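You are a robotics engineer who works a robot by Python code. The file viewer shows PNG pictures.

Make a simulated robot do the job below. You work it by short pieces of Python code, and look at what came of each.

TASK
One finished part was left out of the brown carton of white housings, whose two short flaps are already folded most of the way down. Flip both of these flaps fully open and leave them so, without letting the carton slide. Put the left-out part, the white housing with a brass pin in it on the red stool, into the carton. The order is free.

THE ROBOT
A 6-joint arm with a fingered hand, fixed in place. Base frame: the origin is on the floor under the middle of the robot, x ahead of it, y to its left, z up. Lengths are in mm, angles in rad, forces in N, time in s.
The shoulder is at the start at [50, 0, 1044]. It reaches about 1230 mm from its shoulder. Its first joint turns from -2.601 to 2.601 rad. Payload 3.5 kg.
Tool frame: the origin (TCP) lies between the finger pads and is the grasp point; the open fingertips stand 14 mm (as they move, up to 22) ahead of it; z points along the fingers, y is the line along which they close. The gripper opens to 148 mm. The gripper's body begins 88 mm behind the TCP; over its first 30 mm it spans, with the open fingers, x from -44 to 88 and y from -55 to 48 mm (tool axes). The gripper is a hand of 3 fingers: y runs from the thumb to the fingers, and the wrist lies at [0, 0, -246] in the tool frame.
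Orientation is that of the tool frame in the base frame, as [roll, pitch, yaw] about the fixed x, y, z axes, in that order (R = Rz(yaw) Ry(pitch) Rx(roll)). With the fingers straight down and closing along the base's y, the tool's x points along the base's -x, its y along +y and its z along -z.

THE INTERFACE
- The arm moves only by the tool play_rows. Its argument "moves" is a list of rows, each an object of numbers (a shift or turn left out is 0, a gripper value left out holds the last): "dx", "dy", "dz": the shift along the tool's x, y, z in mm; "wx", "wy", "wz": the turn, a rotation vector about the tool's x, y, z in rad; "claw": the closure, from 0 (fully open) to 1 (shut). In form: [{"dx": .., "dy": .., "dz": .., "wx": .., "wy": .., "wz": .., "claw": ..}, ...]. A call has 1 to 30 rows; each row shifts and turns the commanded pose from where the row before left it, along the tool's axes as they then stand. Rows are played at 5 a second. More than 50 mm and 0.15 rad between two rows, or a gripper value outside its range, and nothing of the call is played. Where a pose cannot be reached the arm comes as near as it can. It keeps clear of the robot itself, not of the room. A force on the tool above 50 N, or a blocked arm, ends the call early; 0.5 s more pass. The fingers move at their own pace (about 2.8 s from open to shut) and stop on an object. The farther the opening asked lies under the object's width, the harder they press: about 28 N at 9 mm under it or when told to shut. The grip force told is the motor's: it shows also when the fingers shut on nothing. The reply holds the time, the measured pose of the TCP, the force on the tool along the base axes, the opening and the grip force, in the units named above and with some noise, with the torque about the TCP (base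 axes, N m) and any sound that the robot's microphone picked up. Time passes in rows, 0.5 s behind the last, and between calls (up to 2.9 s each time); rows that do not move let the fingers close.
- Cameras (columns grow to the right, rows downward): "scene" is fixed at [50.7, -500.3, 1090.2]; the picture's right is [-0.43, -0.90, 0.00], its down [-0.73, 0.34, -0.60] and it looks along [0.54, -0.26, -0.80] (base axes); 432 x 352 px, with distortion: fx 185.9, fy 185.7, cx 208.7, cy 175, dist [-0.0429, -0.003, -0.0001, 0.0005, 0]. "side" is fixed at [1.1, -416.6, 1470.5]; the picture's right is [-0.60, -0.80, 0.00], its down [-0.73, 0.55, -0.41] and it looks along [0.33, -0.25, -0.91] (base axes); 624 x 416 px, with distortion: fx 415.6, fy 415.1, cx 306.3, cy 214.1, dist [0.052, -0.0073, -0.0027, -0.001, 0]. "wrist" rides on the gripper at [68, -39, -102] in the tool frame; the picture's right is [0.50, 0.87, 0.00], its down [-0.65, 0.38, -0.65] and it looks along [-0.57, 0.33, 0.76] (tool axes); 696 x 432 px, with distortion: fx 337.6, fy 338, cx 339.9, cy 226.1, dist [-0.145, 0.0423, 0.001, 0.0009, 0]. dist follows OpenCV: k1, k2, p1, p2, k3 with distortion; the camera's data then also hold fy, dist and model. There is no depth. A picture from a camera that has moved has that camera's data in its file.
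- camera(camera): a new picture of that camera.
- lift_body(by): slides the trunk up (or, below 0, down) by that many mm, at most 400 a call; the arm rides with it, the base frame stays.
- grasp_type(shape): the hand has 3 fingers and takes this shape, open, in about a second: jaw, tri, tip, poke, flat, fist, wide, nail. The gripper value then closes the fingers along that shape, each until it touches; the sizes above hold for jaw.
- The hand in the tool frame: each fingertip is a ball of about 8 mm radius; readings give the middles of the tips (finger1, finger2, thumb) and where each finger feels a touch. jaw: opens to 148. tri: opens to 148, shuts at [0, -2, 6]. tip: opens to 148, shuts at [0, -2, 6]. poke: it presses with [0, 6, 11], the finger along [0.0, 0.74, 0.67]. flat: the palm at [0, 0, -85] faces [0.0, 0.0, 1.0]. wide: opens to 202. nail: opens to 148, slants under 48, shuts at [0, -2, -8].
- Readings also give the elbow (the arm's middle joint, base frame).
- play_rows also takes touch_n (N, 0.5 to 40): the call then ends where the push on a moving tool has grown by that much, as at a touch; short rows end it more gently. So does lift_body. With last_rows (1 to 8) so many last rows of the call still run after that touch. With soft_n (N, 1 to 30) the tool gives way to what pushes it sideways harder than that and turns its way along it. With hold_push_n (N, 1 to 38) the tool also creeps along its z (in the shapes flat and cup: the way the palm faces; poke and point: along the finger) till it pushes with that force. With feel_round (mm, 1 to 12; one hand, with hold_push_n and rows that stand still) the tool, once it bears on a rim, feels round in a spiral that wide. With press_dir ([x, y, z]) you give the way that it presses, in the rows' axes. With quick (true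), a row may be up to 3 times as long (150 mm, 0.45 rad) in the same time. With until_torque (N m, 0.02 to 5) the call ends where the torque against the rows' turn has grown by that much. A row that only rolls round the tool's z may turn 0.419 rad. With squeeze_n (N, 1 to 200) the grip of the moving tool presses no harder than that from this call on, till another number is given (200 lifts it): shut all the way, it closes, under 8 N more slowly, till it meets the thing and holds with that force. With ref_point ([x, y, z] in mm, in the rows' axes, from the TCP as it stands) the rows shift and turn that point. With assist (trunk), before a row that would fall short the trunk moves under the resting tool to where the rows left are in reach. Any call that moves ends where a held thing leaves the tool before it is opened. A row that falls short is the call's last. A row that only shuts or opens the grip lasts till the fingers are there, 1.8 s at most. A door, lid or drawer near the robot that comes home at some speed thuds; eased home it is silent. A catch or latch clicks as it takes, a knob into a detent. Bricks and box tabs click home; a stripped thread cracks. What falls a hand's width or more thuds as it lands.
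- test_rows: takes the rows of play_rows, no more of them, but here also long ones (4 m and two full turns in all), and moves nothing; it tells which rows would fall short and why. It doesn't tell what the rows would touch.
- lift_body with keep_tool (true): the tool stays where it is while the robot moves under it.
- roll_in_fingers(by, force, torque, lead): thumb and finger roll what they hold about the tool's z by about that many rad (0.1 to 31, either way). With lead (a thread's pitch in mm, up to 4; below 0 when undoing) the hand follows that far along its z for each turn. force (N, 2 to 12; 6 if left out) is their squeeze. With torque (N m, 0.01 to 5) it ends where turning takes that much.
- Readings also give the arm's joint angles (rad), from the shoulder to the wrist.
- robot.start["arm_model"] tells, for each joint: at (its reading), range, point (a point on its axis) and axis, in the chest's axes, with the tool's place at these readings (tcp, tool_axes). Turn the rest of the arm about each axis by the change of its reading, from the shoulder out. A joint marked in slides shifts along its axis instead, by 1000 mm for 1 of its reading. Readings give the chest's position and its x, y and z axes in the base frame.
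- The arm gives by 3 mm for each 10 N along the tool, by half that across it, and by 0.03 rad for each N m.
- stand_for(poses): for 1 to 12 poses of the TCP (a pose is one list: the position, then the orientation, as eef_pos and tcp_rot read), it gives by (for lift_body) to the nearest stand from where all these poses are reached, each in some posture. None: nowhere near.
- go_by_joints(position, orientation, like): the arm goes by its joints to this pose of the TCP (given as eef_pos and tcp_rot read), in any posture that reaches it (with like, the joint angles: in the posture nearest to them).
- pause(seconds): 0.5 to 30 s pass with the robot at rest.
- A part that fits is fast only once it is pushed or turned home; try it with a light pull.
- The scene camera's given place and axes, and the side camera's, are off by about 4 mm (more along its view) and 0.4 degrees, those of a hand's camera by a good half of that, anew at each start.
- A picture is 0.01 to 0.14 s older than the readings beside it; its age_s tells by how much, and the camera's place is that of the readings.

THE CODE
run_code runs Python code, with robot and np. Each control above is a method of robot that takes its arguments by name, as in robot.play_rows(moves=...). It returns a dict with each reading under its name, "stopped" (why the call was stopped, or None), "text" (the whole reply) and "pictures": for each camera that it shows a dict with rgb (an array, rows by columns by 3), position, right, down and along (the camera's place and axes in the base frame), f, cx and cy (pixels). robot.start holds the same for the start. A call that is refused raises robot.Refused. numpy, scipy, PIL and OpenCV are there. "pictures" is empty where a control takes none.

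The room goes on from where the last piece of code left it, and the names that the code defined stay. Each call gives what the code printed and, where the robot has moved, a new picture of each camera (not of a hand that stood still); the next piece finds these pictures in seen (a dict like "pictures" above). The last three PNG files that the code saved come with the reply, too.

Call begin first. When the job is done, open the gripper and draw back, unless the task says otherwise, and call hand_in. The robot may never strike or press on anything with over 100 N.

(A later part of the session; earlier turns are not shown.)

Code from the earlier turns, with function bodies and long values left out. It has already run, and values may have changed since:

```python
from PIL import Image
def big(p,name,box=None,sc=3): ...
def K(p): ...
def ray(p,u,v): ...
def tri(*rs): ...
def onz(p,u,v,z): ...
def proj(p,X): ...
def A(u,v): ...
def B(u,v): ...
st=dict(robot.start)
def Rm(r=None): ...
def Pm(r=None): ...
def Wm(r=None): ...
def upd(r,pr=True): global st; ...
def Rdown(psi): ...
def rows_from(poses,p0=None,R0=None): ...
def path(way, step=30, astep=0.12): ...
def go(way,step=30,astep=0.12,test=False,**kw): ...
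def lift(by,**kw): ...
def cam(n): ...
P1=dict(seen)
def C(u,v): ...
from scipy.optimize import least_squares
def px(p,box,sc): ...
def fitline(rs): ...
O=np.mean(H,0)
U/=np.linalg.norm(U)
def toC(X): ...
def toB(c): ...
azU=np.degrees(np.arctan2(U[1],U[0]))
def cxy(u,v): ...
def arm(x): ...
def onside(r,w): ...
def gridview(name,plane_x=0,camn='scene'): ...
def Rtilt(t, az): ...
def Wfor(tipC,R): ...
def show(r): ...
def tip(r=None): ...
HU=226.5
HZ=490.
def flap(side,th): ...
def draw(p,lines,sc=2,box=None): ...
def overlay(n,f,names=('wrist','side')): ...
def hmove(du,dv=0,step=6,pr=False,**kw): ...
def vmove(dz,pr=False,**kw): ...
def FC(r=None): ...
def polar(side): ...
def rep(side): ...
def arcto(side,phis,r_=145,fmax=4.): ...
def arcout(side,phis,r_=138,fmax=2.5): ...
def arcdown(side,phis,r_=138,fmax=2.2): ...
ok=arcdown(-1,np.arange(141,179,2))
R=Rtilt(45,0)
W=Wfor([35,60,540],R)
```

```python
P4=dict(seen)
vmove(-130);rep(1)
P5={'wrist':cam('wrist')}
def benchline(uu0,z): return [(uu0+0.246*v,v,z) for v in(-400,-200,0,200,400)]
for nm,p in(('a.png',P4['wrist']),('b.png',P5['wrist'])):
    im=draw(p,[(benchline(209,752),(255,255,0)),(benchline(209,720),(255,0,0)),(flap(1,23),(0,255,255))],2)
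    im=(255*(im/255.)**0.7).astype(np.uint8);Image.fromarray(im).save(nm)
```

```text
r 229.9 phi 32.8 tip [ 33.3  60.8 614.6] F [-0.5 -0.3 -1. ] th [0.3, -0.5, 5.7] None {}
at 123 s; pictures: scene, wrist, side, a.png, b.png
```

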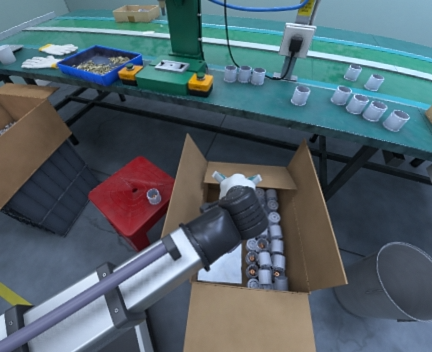

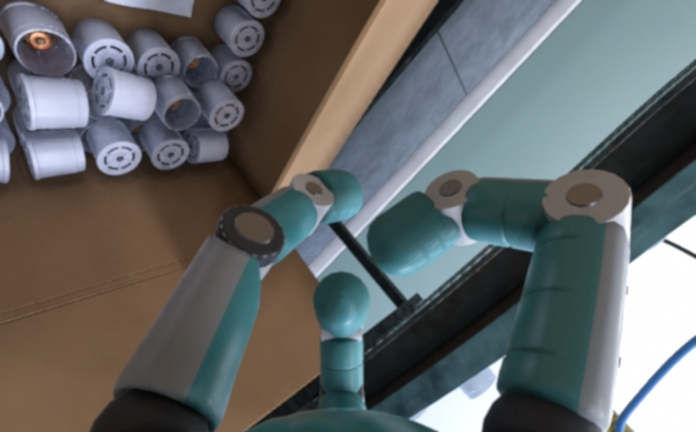

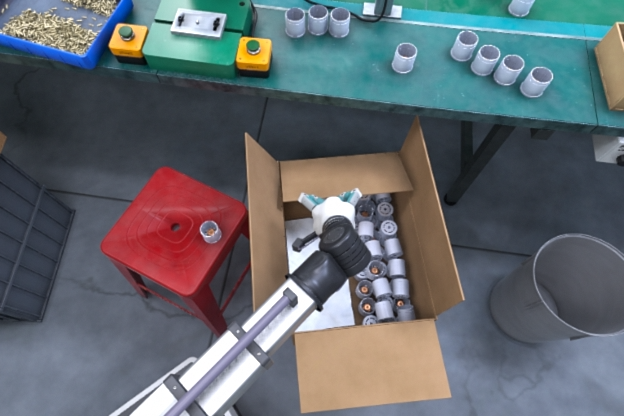

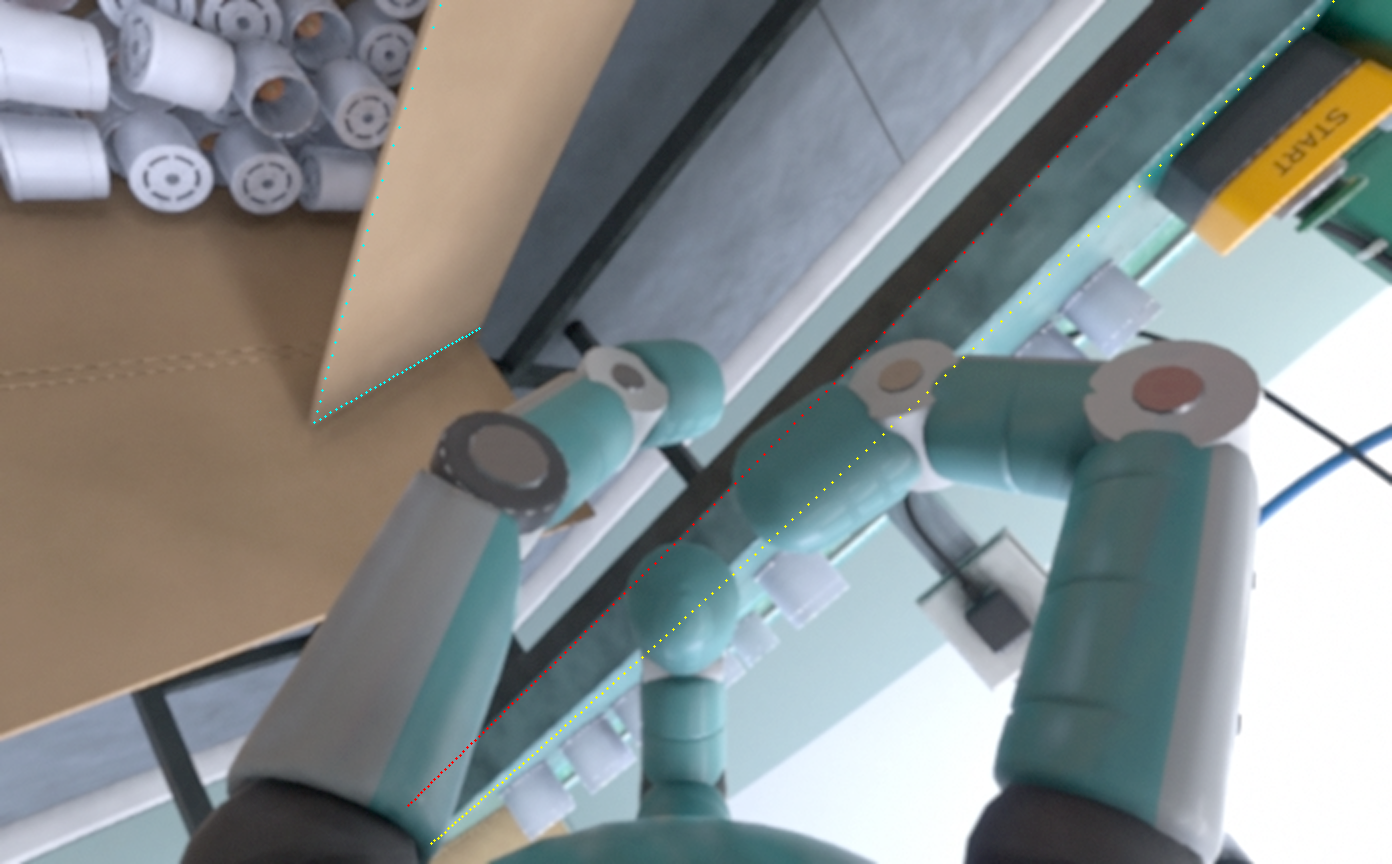

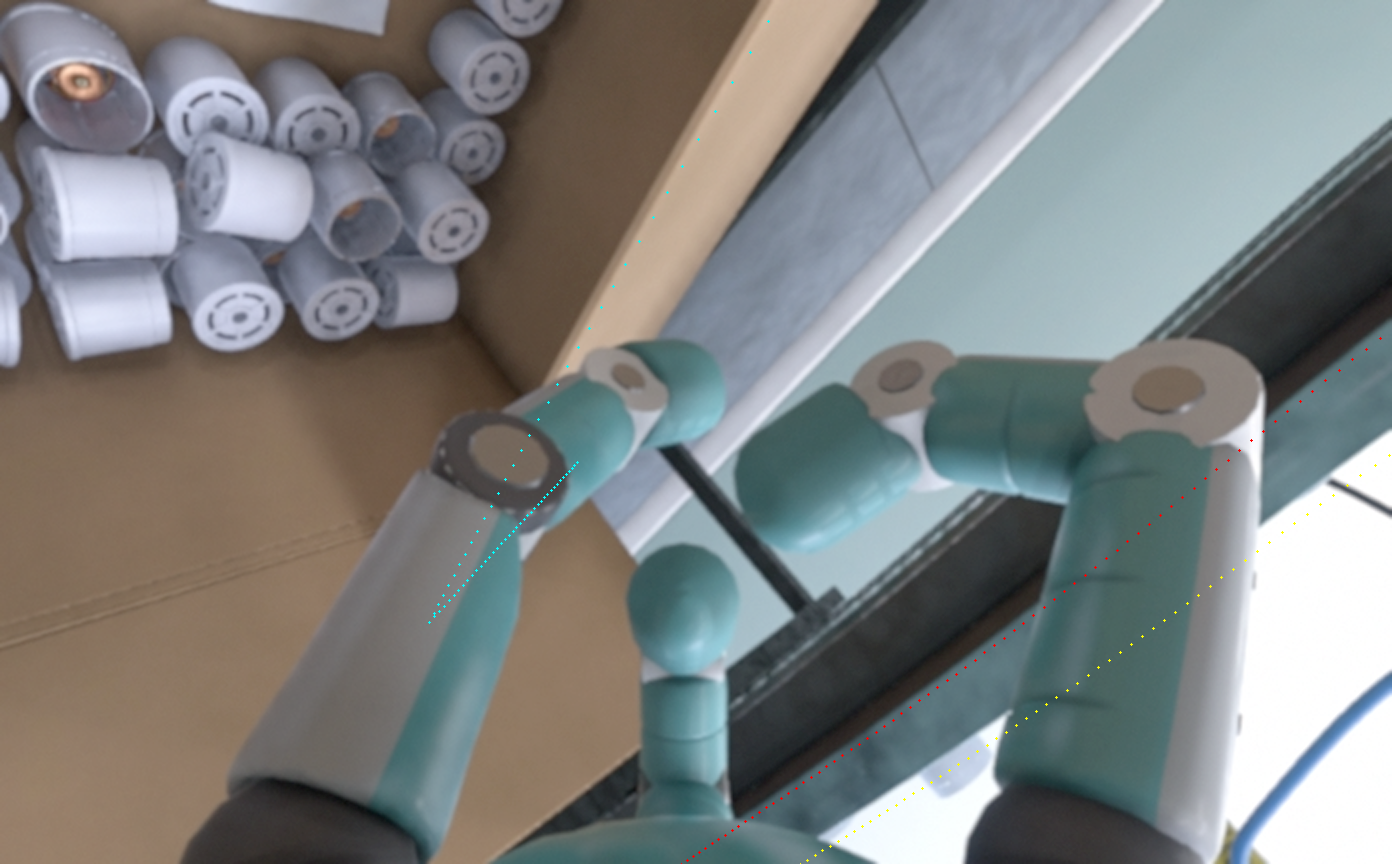

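```python
a4=px(P4['wrist'],(0,0),2);a5=px(P5['wrist'],(0,0),2)
def fit2(rs,name):
    n=np.array([np.cos(-np.pi/4),np.sin(-np.pi/4),0]);t=np.array([-n[1],n[0],0])
    def f(q):
        X=n*q[0]+[0,0,q[1]];return [(X-o)@np.cross(t,d)/np.linalg.norm(np.cross(t,d)) for o,d in rs]
    r=least_squares(f,[900,740]);print(name,'u at v=0: %.1f z %.1f'%((r.x[0]-n@O)/(n@U),r.x[1]),r.fun)
fit2([a4(1325,2),a4(1000,318),a4(560,732),a5(1390,432),a5(1265,525),a5(900,778)],'top')
fit2([a4(1208,2),a4(1000,218),a4(560,662),a5(1390,318),a5(1000,630),a5(760,808)],'low')
fit2([a4(1152,2),a4(950,213),a4(550,630),a5(1390,165),a5(1000,503),a5(740,718)],'beam')
fit2([a4(780,2),a4(600,220),a5(885,2),a5(790,140)],'rail upper/near')
fit2([a4(828,2),a4(600,262),a5(925,2),a5(750,200)],'rail other')
```

```text
top u at v=0: 224.2 z 749.3 [-1.  -0.5  1.6  1.   1.2 -2.2]
low u at v=0: 218.1 z 719.0 [-1.2 -0.1  1.3 -0.5 -0.8  1.2]
beam u at v=0: 289.4 z 681.1 [-0.3 -0.3  0.6  0.8 -0.8 -0.1]
rail upper/near u at v=0: 644.0 z 244.1 [  5.   -3.  -10.5   8.5]
rail other u at v=0: 801.8 z 184.8 [11.4 -9.4  1.6 -3.6]
at 123 s; pictures: none, as the robot has not moved
```

```python
vmove(560-tip()[2]);rep(1)
vmove(533-tip()[2],touch_n=2.5);rep(1)
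if not st['stopped']:
    hmove(68-tip()[0],step=6);rep(1)
    hmove(89-tip()[0],step=3,touch_n=2.5);rep(1)
if not st['stopped']: print(arcto(1,np.arange(21,43,3),r_=145,fmax=3))
overlay(181,polar(1)[1]+3.7)
```

```text
r 206.8 phi 19.9 tip [ 32.   61.5 560.5] F [ 0.2 -0.9  0.5] th [0.3, -0.5, 5.7] None {}
r 199.2 phi 12.7 tip [ 32.2  60.5 533.8] F [ 0.4 -0.2  0. ] th [0.3, -0.5, 5.7] None {}
r 164.1 phi 15.4 tip [ 68.3  60.2 533.6] F [-0.2 -0.2 -0.3] th [0.3, -0.5, 5.7] None {}
r 143.1 phi 17.5 tip [ 90.   60.2 532.9] F [ 0.3 -0.3  0.1] th [0.3, -0.5, 5.7] None {}
r 146.7 phi 21.5 tip [ 90.   59.9 543.7] F [-0.6 -0.  -0.3] th [0.3, -0.5, 5.7] None {'touch': [None, None, [0.7, 7.4, 3.9]]}
r 144.6 phi 24.0 tip [ 94.4  61.6 548.7] F [-0.7 -0.2  0. ] th [0.3, -0.5, 5.7] None {'touch': [None, None, [-0.3, 6.4, 4.1]]}
r 146.1 phi 26.1 tip [ 95.4  61.9 554.3] F [-0.9 -0.7  0.3] th [0.3, -0.5, 5.7] None {'touch': [None, None, [-0.3, 7.2, 4.4]]}
r 146.3 phi 30.3 tip [100.1  62.2 563.7] F [-0.6  0.1 -0.6] th [0.3, -0.5, 5.7] None {'touch': [None, None, [0.0, 7.3, 5.0]]}
r 144.6 phi 33.0 tip [105.3  61.3 568.8] F [-1.5 -0.1  0.7] th [0.3, -0.5, 5.7] None {'touch': [None, None, [0.3, 7.5, 4.7]]}
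r 144.4 phi 35.7 tip [109.3  60.1 574.3] F [-1.5  0.1  0.2] th [0.3, -0.5, 5.7] None {'touch': [None, None, [0.0, 6.7, 6.2]]}
r 145.8 phi 39.0 tip [113.1  61.  581.7] F [ 0.2  0.6 -0.1] th [0.3, -0.5, 5.7] None {'touch': [None, None, [0.2, 6.5, 5.7]]}
r 146.4 phi 42.0 tip [117.8  60.6 588. ] F [-0.2  0.3 -0.3] th [0.3, -0.5, 5.7] None {'touch': [None, None, [-0.6, 7.4, 5.9]]}
True
at 139 s; pictures: scene, wrist, side, o_wrist.png, o_side.png
```

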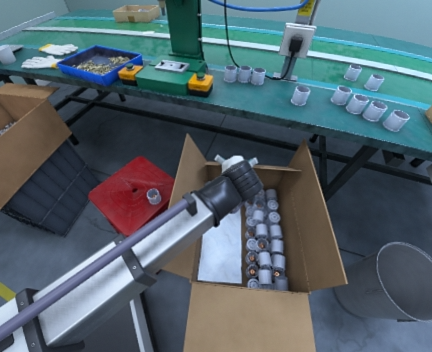

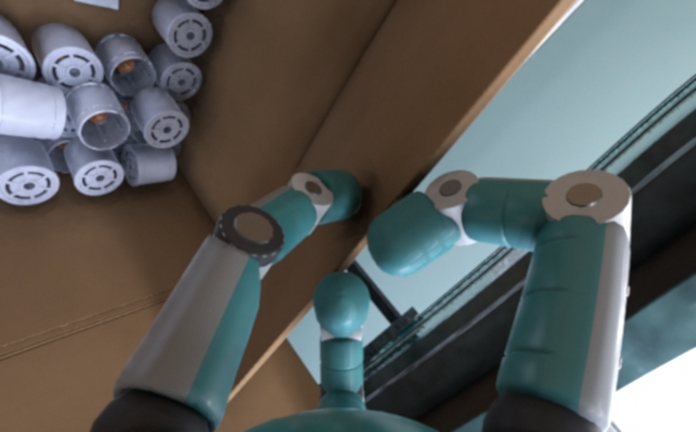

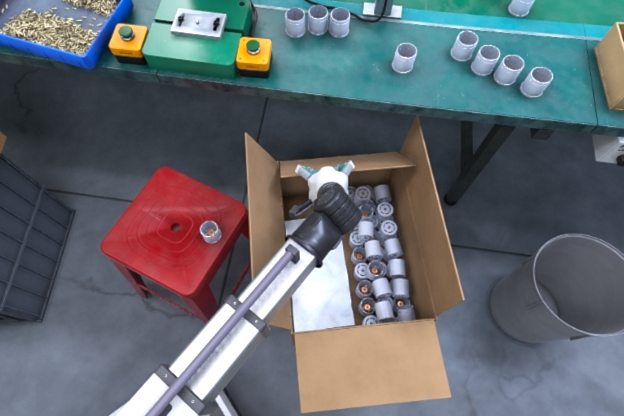

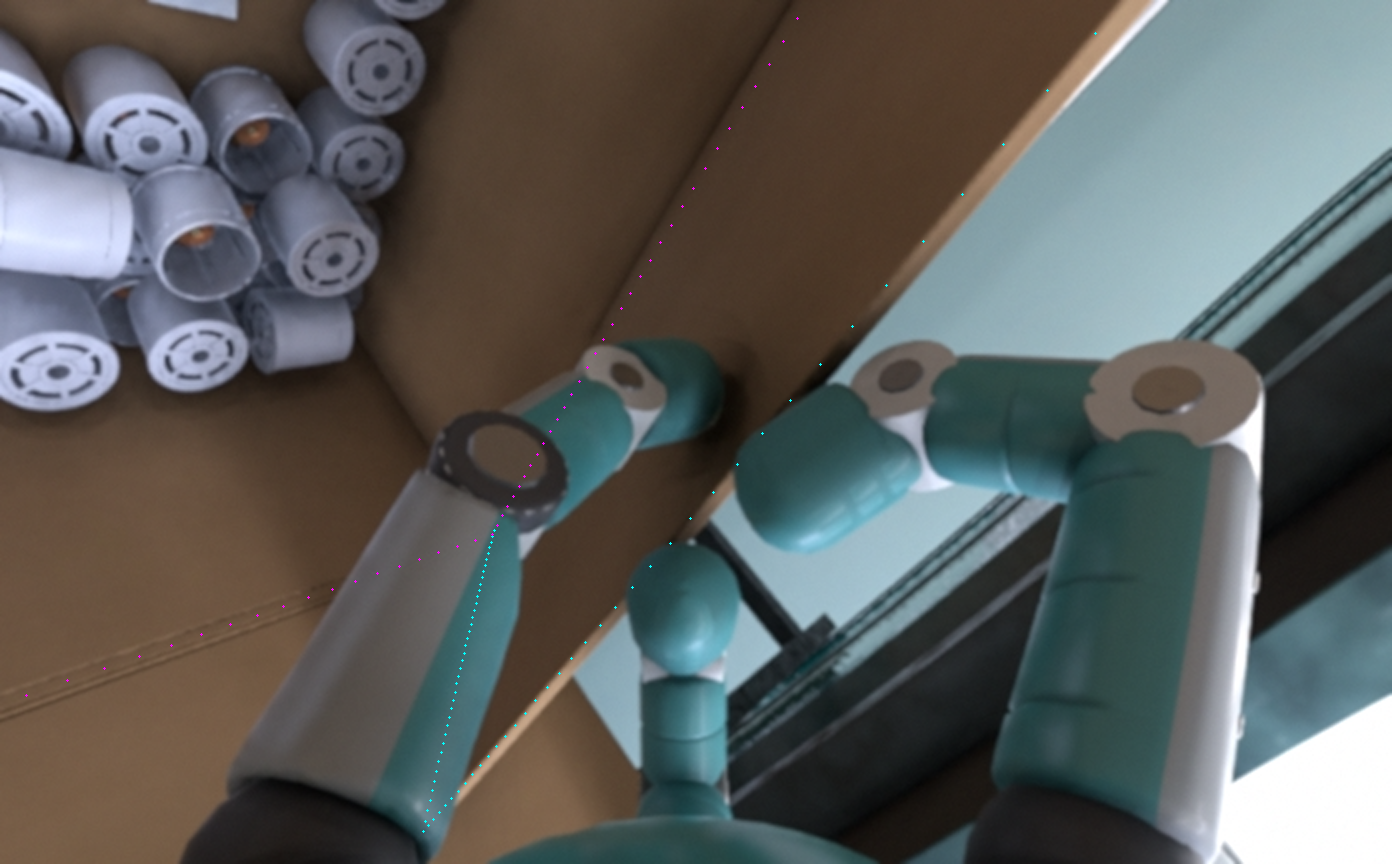

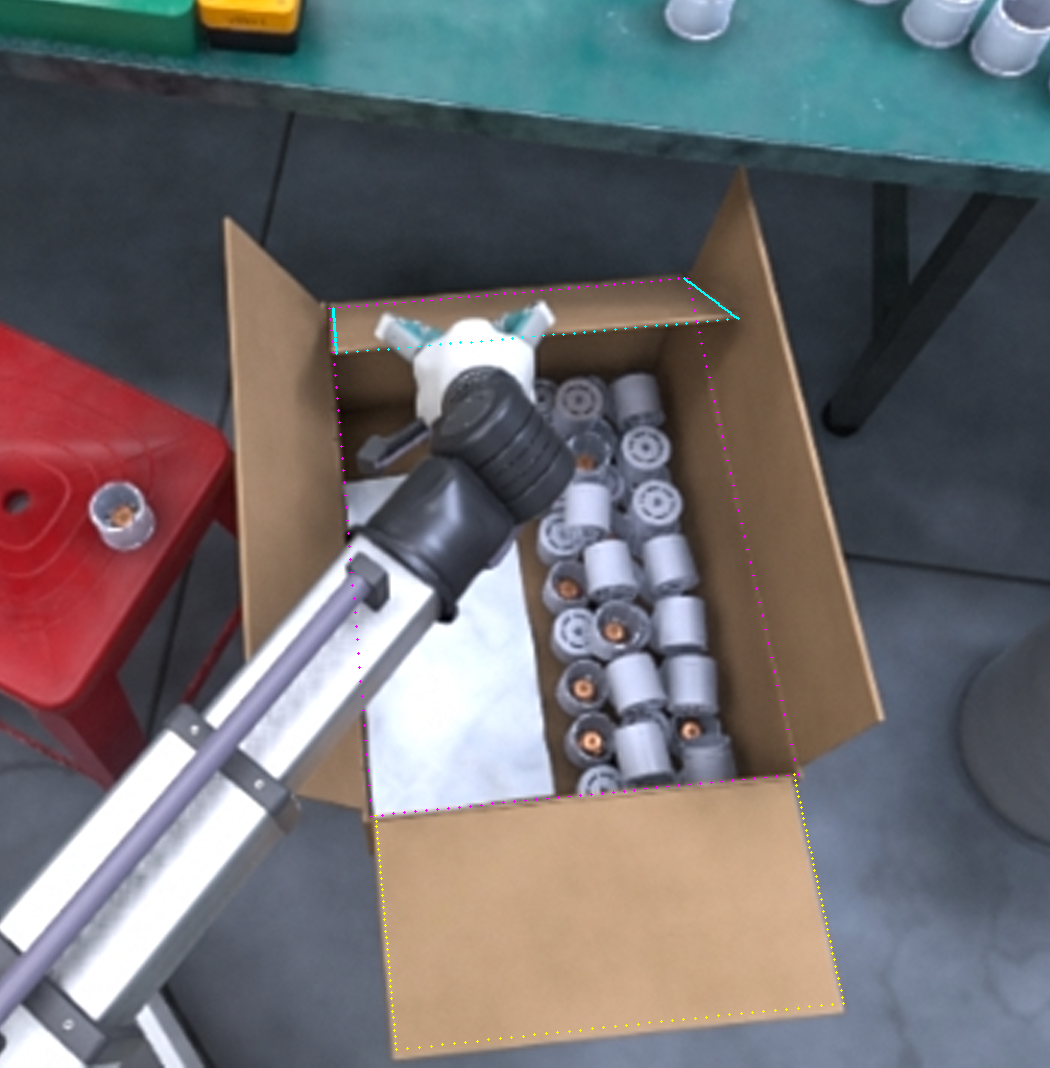

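```python
ok=arcto(1,[45,48,51,54,57,60,64,68,72,76],r_=146,fmax=3);print(ok)
if ok:
    hmove(165-tip()[0],step=6);rep(1)
    vmove(558-tip()[2]);rep(1)
overlay(181,80)
```

```text
r 144.6 phi 45.4 tip [124.9  60.8 592.9] F [ 0.3 -0.7 -1.1] th [0.3, -0.5, 5.7] None {'touch': [None, None, [-0.6, 7.4, 7.0]]}
r 146.0 phi 47.5 tip [127.9  60.3 597.7] F [-0.1  0.5  0.1] th [0.3, -0.5, 5.7] None {'touch': [None, None, [0.1, 6.7, 6.9]]}
r 146.6 phi 50.8 tip [133.8  61.7 603.6] F [-0.9 -0.1 -0.6] th [0.3, -0.5, 5.7] None {'touch': [None, None, [1.0, 6.3, 7.0]]}
r 147.0 phi 54.0 tip [140.1  60.5 608.9] F [-1.5 -0.1  0.2] th [0.3, -0.5, 5.7] None {'touch': [None, None, [0.3, 7.0, 7.7]]}
r 145.4 phi 56.7 tip [146.8  58.7 611.6] F [0.2 1.  0. ] th [0.3, -0.5, 5.7] None {'touch': [None, None, [-0.6, 7.1, 7.7]]}
r 145.3 phi 60.1 tip [154.1  60.7 616. ] F [-0.4  0.  -0.1] th [0.3, -0.5, 5.7] None {'touch': [None, None, [0.0, 6.8, 9.3]]}
r 146.3 phi 64.1 tip [162.6  61.3 621.6] F [-0.3  0.1  0.8] th [0.3, -0.5, 5.7] None {'touch': [None, None, [0.3, 6.5, 8.8]]}
r 145.8 phi 68.0 tip [171.8  60.9 625.2] F [-0.2 -0.6  0.9] th [0.3, -0.5, 5.7] None {'touch': [None, None, [0.8, 6.7, 8.8]]}
r 145.9 phi 72.0 tip [181.4  61.4 628.7] F [-1.1  0.5 -0.2] th [0.3, -0.5, 5.7] None {'touch': [None, None, [-0.5, 6.8, 10.0]]}
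r 145.7 phi 75.3 tip [189.6  61.2 630.9] F [-0.1  0.7  0.3] th [0.3, -0.5, 5.7] None {'touch': [None, None, [-0.2, 5.9, 10.6]]}
True
r 155.2 phi 67.0 tip [165.9  61.7 632.8] F [ 0.3 -1.  -0.5] th [0.3, -0.5, 5.7] None {}
r 90.6 phi 48.5 tip [166.5  61.6 557.8] F [-0.2 -0.1 -0.4] th [0.3, -0.5, 5.7] None {}
at 155 s; pictures: scene, wrist, side, o_wrist.png, o_side.png
```

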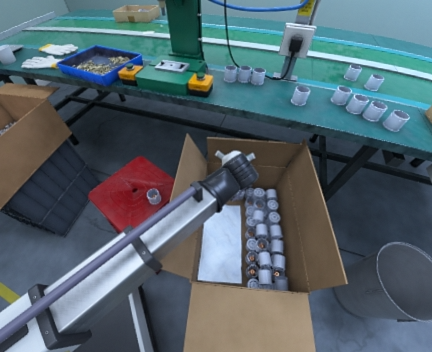

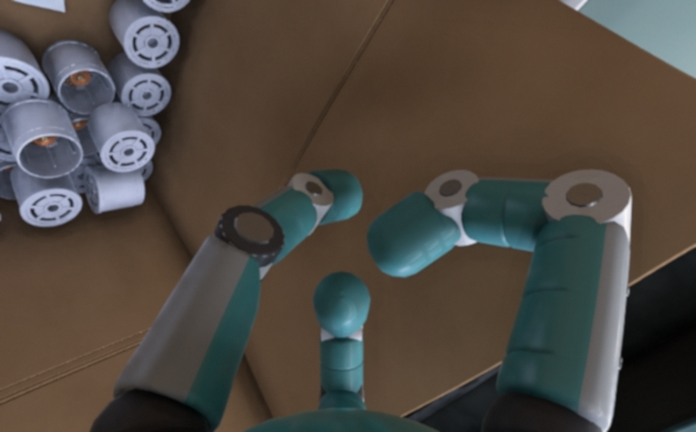

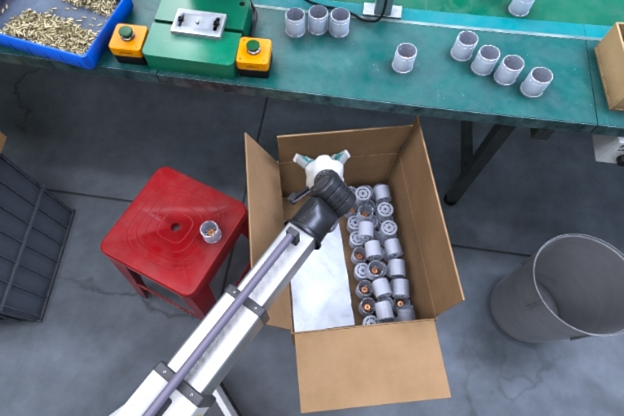

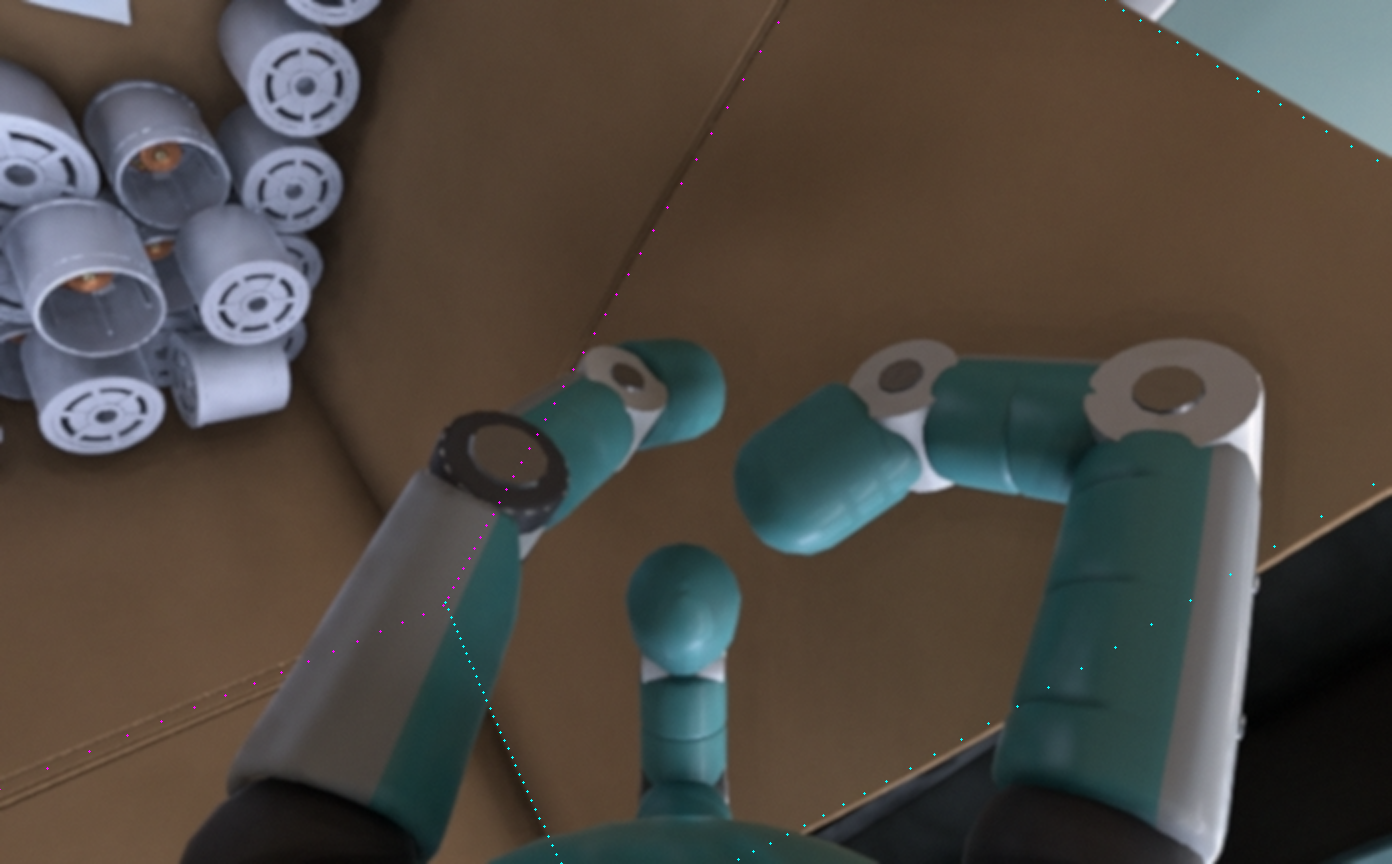

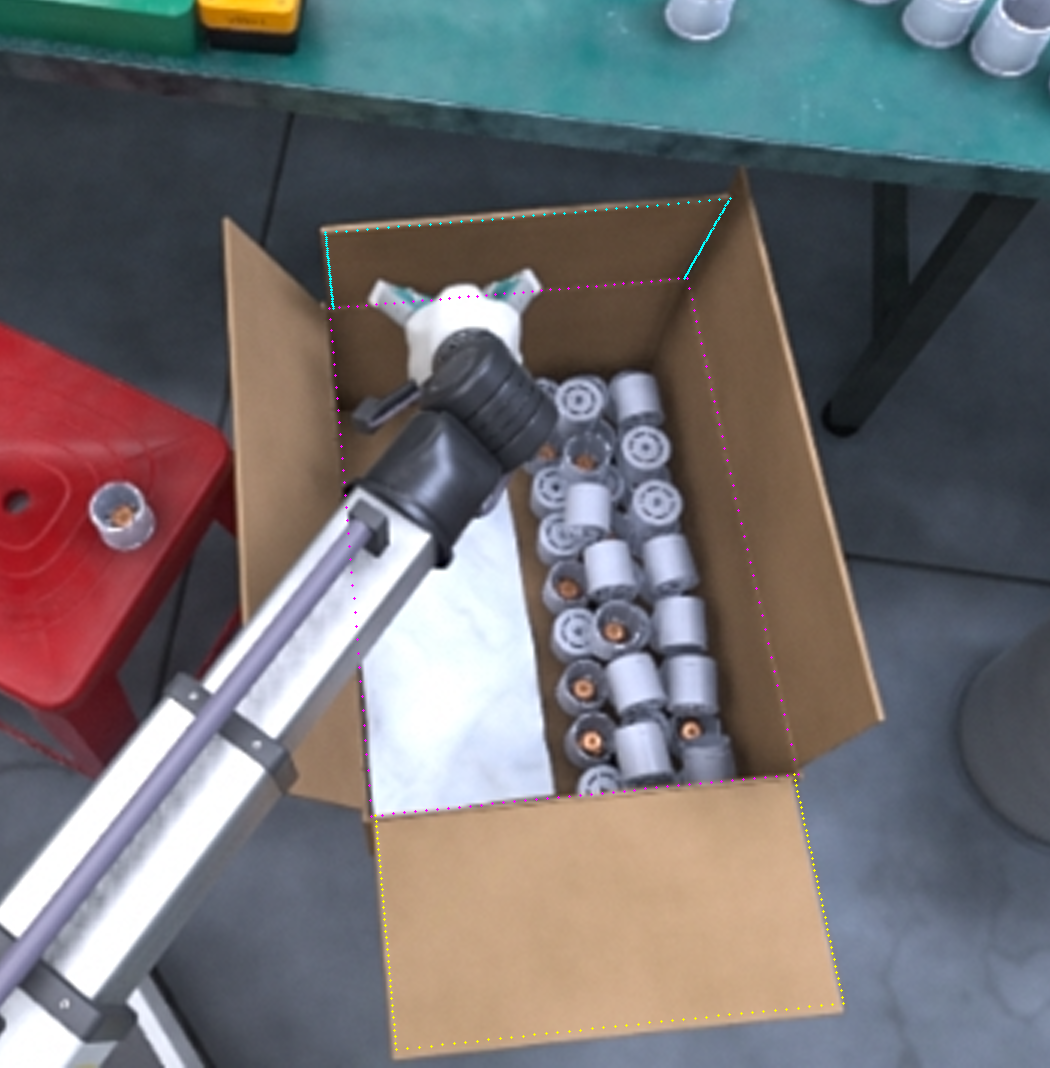

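```python
for tu in (195,215,235,255,272,288):
    hmove(tu-tip()[0],step=4,touch_n=2.5);rep(1)
    if st['stopped'] or np.linalg.norm(FC())>2.5: break
show(st)
overlay(181,polar(1)[1]+6)
```

```text
r 74.6 phi 65.4 tip [195.4  61.5 557.8] F [-0.5  0.3 -0.2] th [0.3, -0.5, 5.7] None {}
r 68.6 phi 78.3 tip [212.6  62.3 557.2] F [-0.8 -0.  -0.8] th [0.3, -0.5, 5.7] None {}
r 68.3 phi 97.9 tip [235.9  61.3 557.6] F [ 0.1 -0.7 -0.3] th [0.3, -0.5, 5.7] None {'touch': [None, None, [-0.1, 1.4, 14.7]]}
r 73.1 phi 112.7 tip [254.7  62.  557.4] F [-0.5  0.8 -0.2] th [0.3, -0.5, 5.7] None {'touch': [None, None, [-0.1, 0.9, 14.3]]}
r 82.4 phi 123.4 tip [271.9  61.4 558.7] F [-1.   0.1  0.1] th [0.3, -0.5, 5.7] None {}
r 91.4 phi 132.9 tip [288.7  62.8 557. ] F [ 0.2 -0.8  0.2] th [0.3, -0.5, 5.7] None {}
t 164.5 tip [288.7  62.8 557. ] W [111.   62.2 735.3] F [ 0.2 -0.8  0.2] T [0.01, 0.0, -0.01] w 0.2 q [0.527, -0.958, -0.791] stop None {}
at 164 s; pictures: scene, wrist, side, o_wrist.png, o_side.png
```

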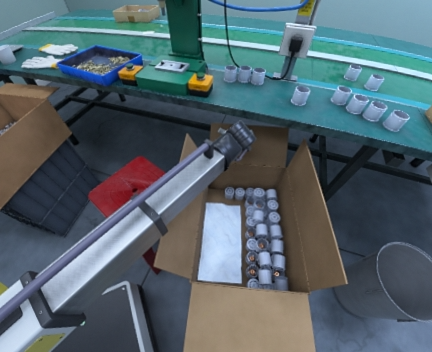

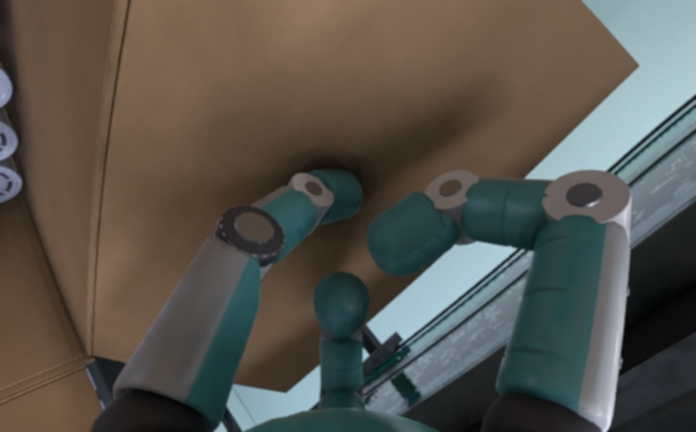

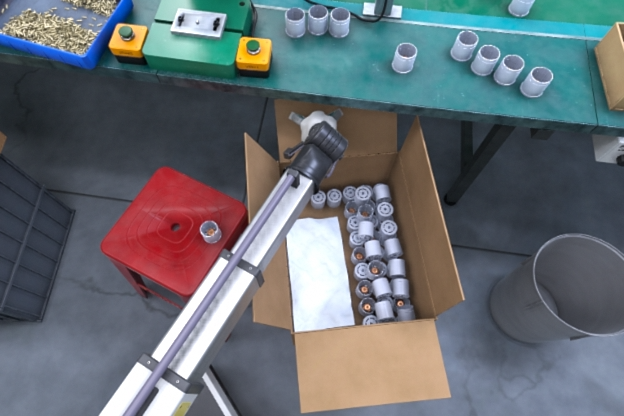

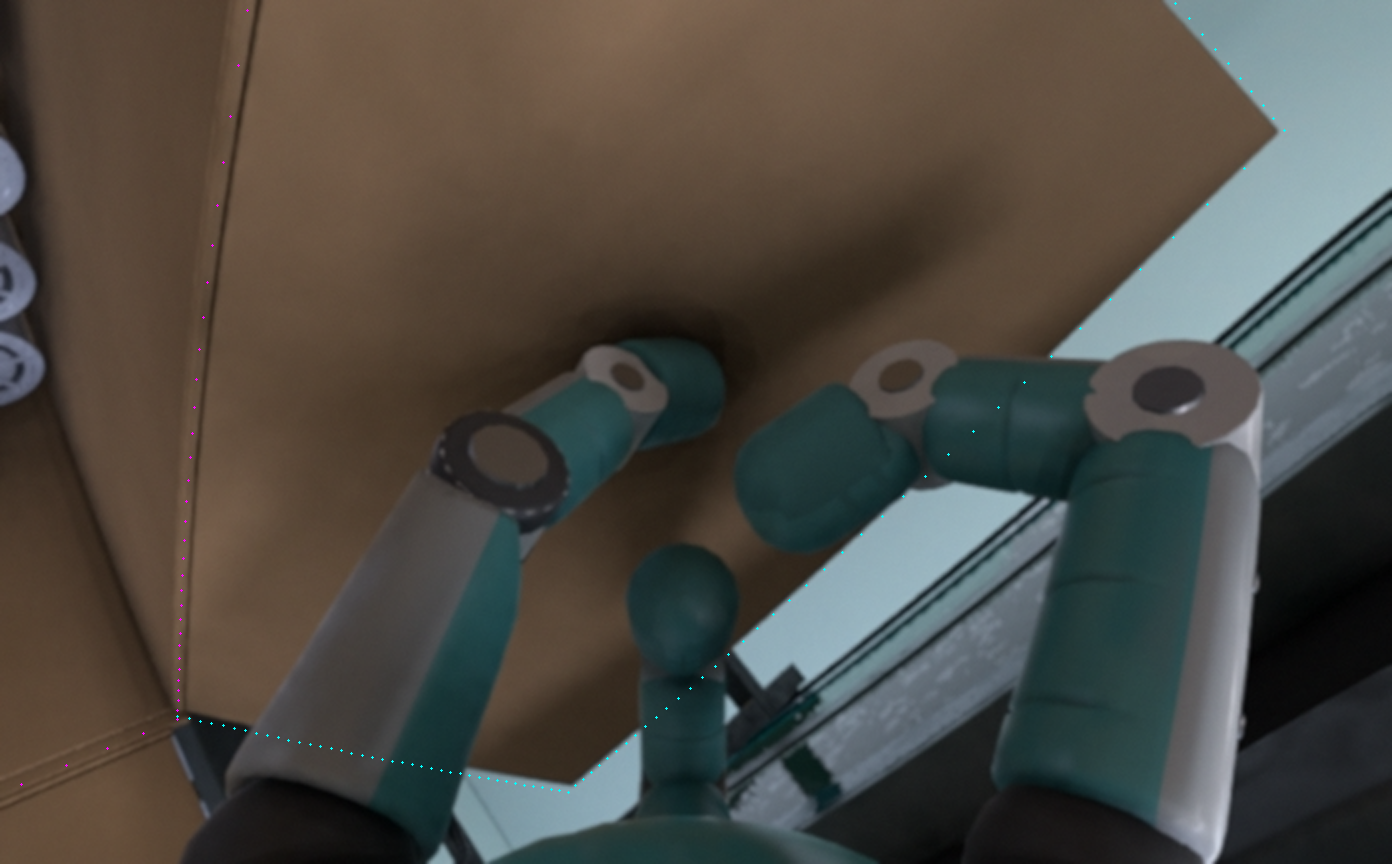

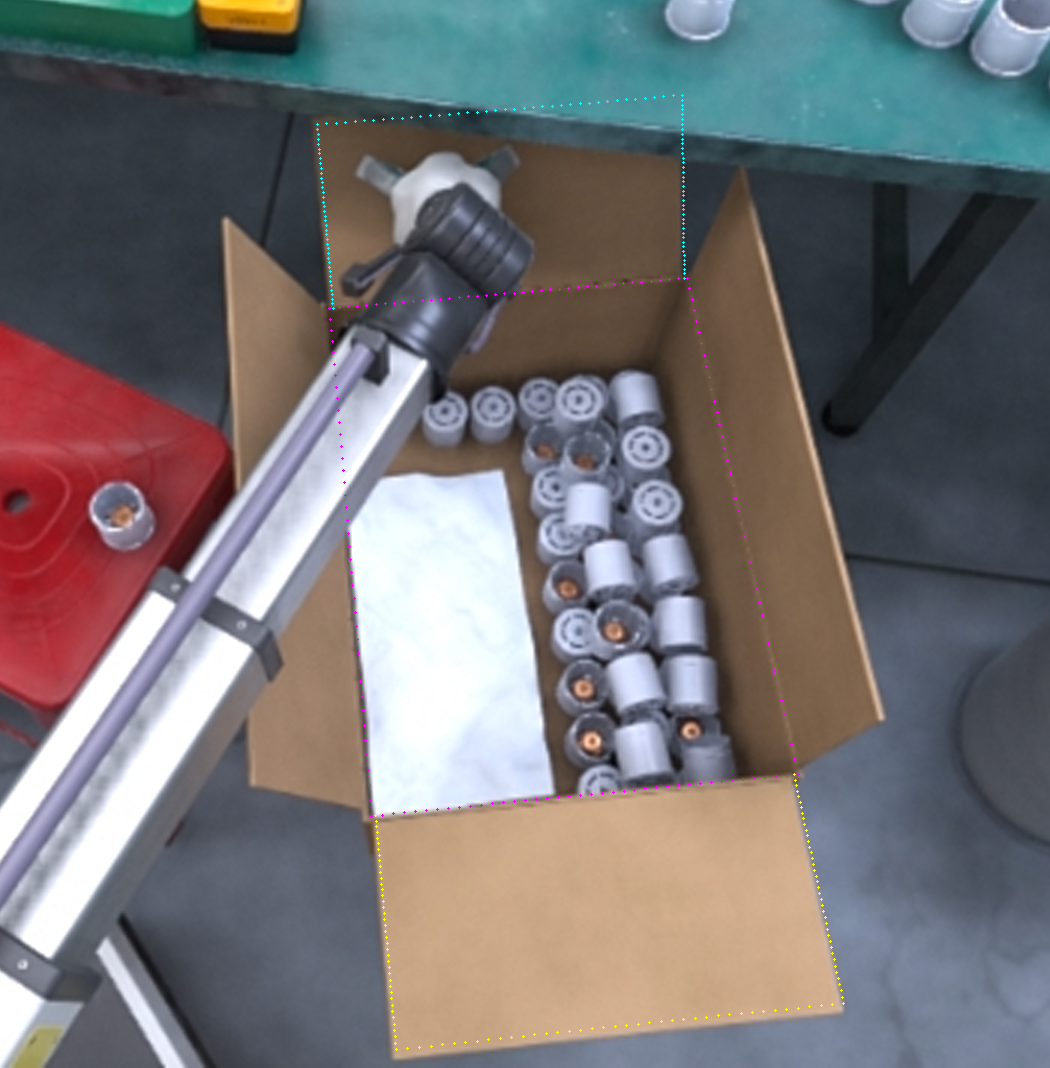

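```python
ok=True
for wz in (724,713,703):
    vmove(wz-Wm()[2],touch_n=2.2);rep(1)
    if st['stopped']: ok=False;break
if ok:
  for t in (42.5,40,38,36.3):
    R=Rtilt(t,0);W=Wfor([294,62,500],R)
    r=go([(W[:2],R)],step=5,touch_n=2.2);rep(1)
    if r['stopped']: break
overlay(181,polar(1)[1]+7)
```

```text
r 85.6 phi 138.0 tip [290.1  60.8 547.3] F [ 0.5 -0.   0. ] th [0.1, 1.0, 6.1] None {}
r 78.2 phi 143.5 tip [289.4  60.6 536.5] F [ 0.2 -1.4 -0.3] th [0.1, 1.0, 6.1] None {}
r 72.1 phi 151.3 tip [289.7  61.6 524.6] F [-0.3 -0.4 -0.1] th [0.1, 1.0, 6.1] None {}
t 170.0 tip [294.7  61.8 518.3] W [122.5  63.3 702.5] F [0.7 0.1 0.7] T [-0.01, -0.03, -0.02] w 0.2 q [0.483, -0.976, -0.756] stop None {}
r 73.8 phi 157.5 tip [294.7  61.8 518.3] F [0.7 0.1 0.7] th [0.1, 1.0, 6.1] None {}
t 171.3 tip [292.9  63.  509.4] W [129.8  62.9 701.6] F [-0.5  0.1  0.2] T [-0.03, 0.04, -0.01] w 0.2 q [0.445, -1.014, -0.737] stop None {}
r 69.1 phi 163.7 tip [292.9  63.  509.4] F [-0.5  0.1  0.2] th [0.1, 1.0, 6.1] None {}
t 172.5 tip [293.5  60.9 503.9] W [137.8  60.1 702.2] F [-0.2 -0.6  0.1] T [0.02, -0.01, -0.03] w 0.2 q [0.419, -1.042, -0.716] stop None {}
r 68.4 phi 168.3 tip [293.5  60.9 503.9] F [-0.2 -0.6  0.1] th [0.1, 1.0, 6.1] None {}
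t 173.4 tip [294.7  59.9 499.3] W [144.9  59.6 702. ] F [ 0.2  0.4 -0.4] T [0.02, -0.01, 0.03] w 0.2 q [0.391, -1.059, -0.705] stop None {}
r 68.9 phi 172.3 tip [294.7  59.9 499.3] F [ 0.2  0.4 -0.4] th [0.1, 1.0, 6.1] None {}
at 173 s; pictures: scene, wrist, side, o_wrist.png, o_side.png
```

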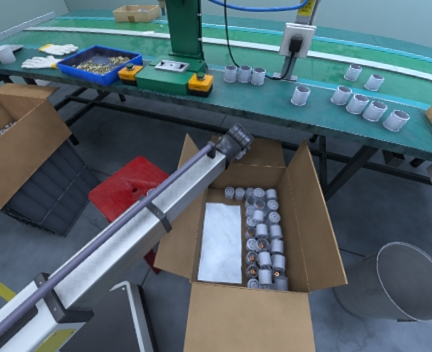

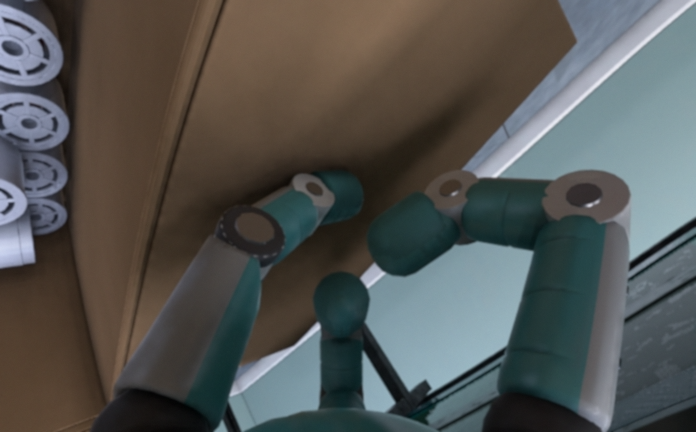

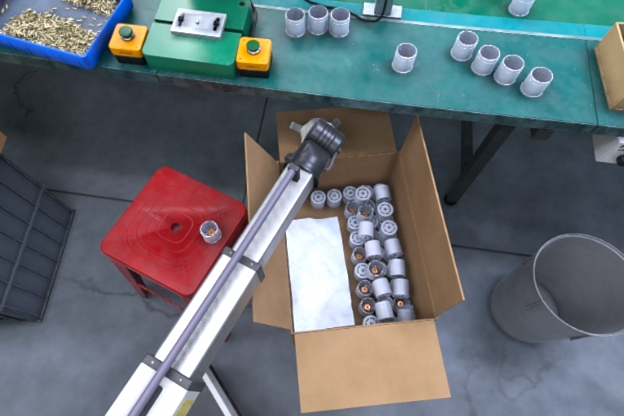

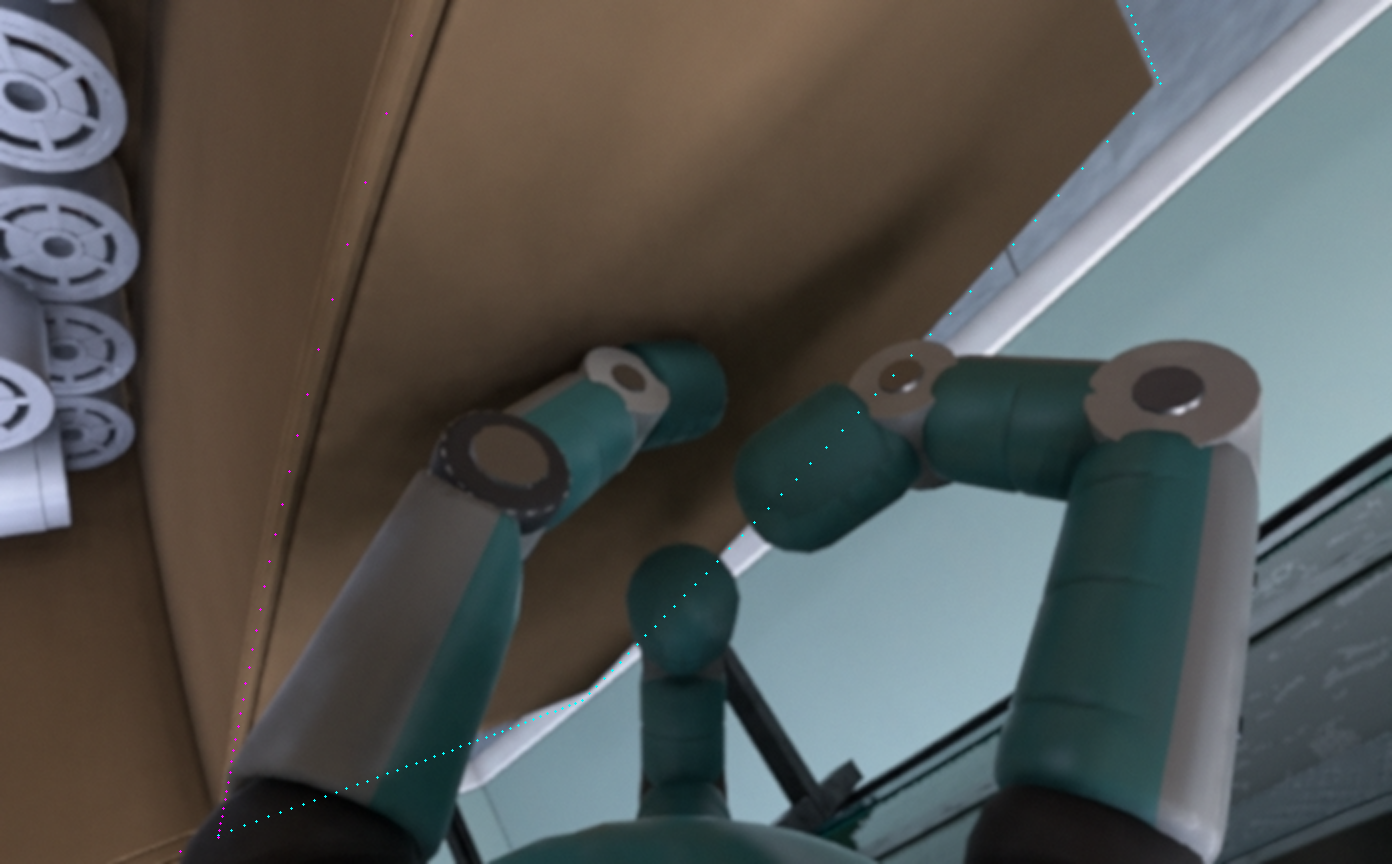

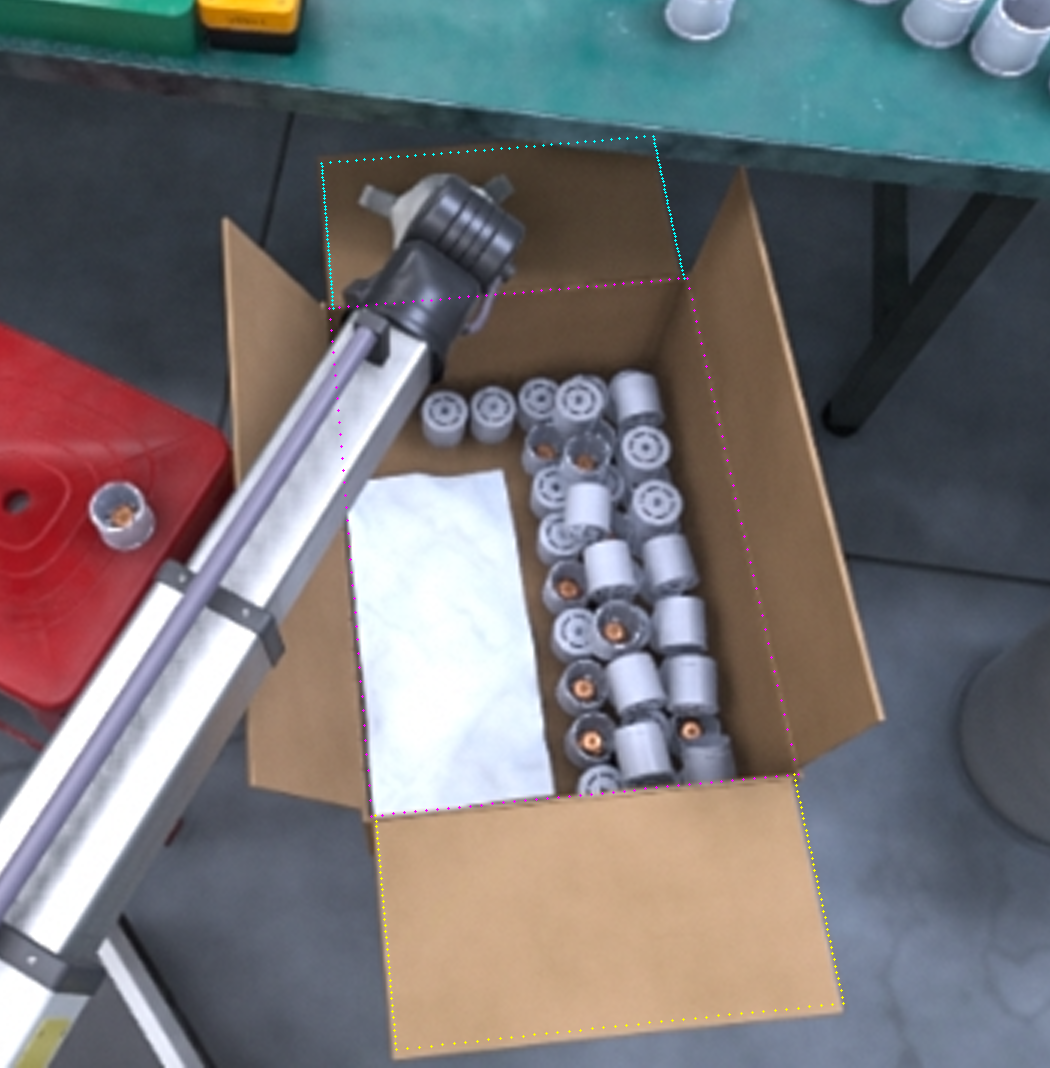

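```python
vmove(20);rep(1)
hmove(-220,step=20,touch_n=4);rep(1)
if not st['stopped']:
    vmove(950-Wm()[2]);rep(1)
    go([(cxy(-40,60),Rdown(azU))])
    upd(robot.grasp_type(shape='jaw'))
    P6={'wrist':cam('wrist')}
    go([(cxy(20,370),Rdown(azU))])
    P7={'wrist':cam('wrist')}
    big(P6['wrist'],'a.png',None,2)
    overlay(182,180,names=('side',))
```

```text
r 73.7 phi 156.5 tip [294.1  62.1 519.4] F [-0.4 -0.6 -0.6] th [0.1, 1.0, 6.1] None {}
r 153.5 phi 10.3 tip [ 75.5  60.  517.6] F [ 0.5 -0.3 -0.8] th [0.1, 1.0, 6.1] None {}
r 299.2 phi 59.5 tip [ 74.5  60.5 747.8] F [0.7 0.3 0.9] th [0.1, 1.0, 6.1] None {}
t 188.6 tip [-39.9  59.5 699.3] W [-41.5  60.4 951.4] F [-0.4  0.1  0.1] T [0.01, -0.02, 0.0] w 0.2 q [0.0, -1.569, -0.749] stop None {}
t 189.5 tip [-119.1   59.1  697.6] W [-41.2  60.4 951.4] F [-0.4  0.  -0.2] T [0.0, 0.0, -0.01] w 144.9 q [0.0, -1.569, -0.749] stop None {}
t 192.2 tip [-63.2 369.9 700.2] W [ 19.9 367.9 951.2] F [ 0.6 -0.1  1.2] T [-0.01, 0.01, 0.01] w 147.7 q [0.002, -1.573, -0.276] stop None {}
at 192 s; pictures: scene, wrist, side, a.png, o_side.png
```

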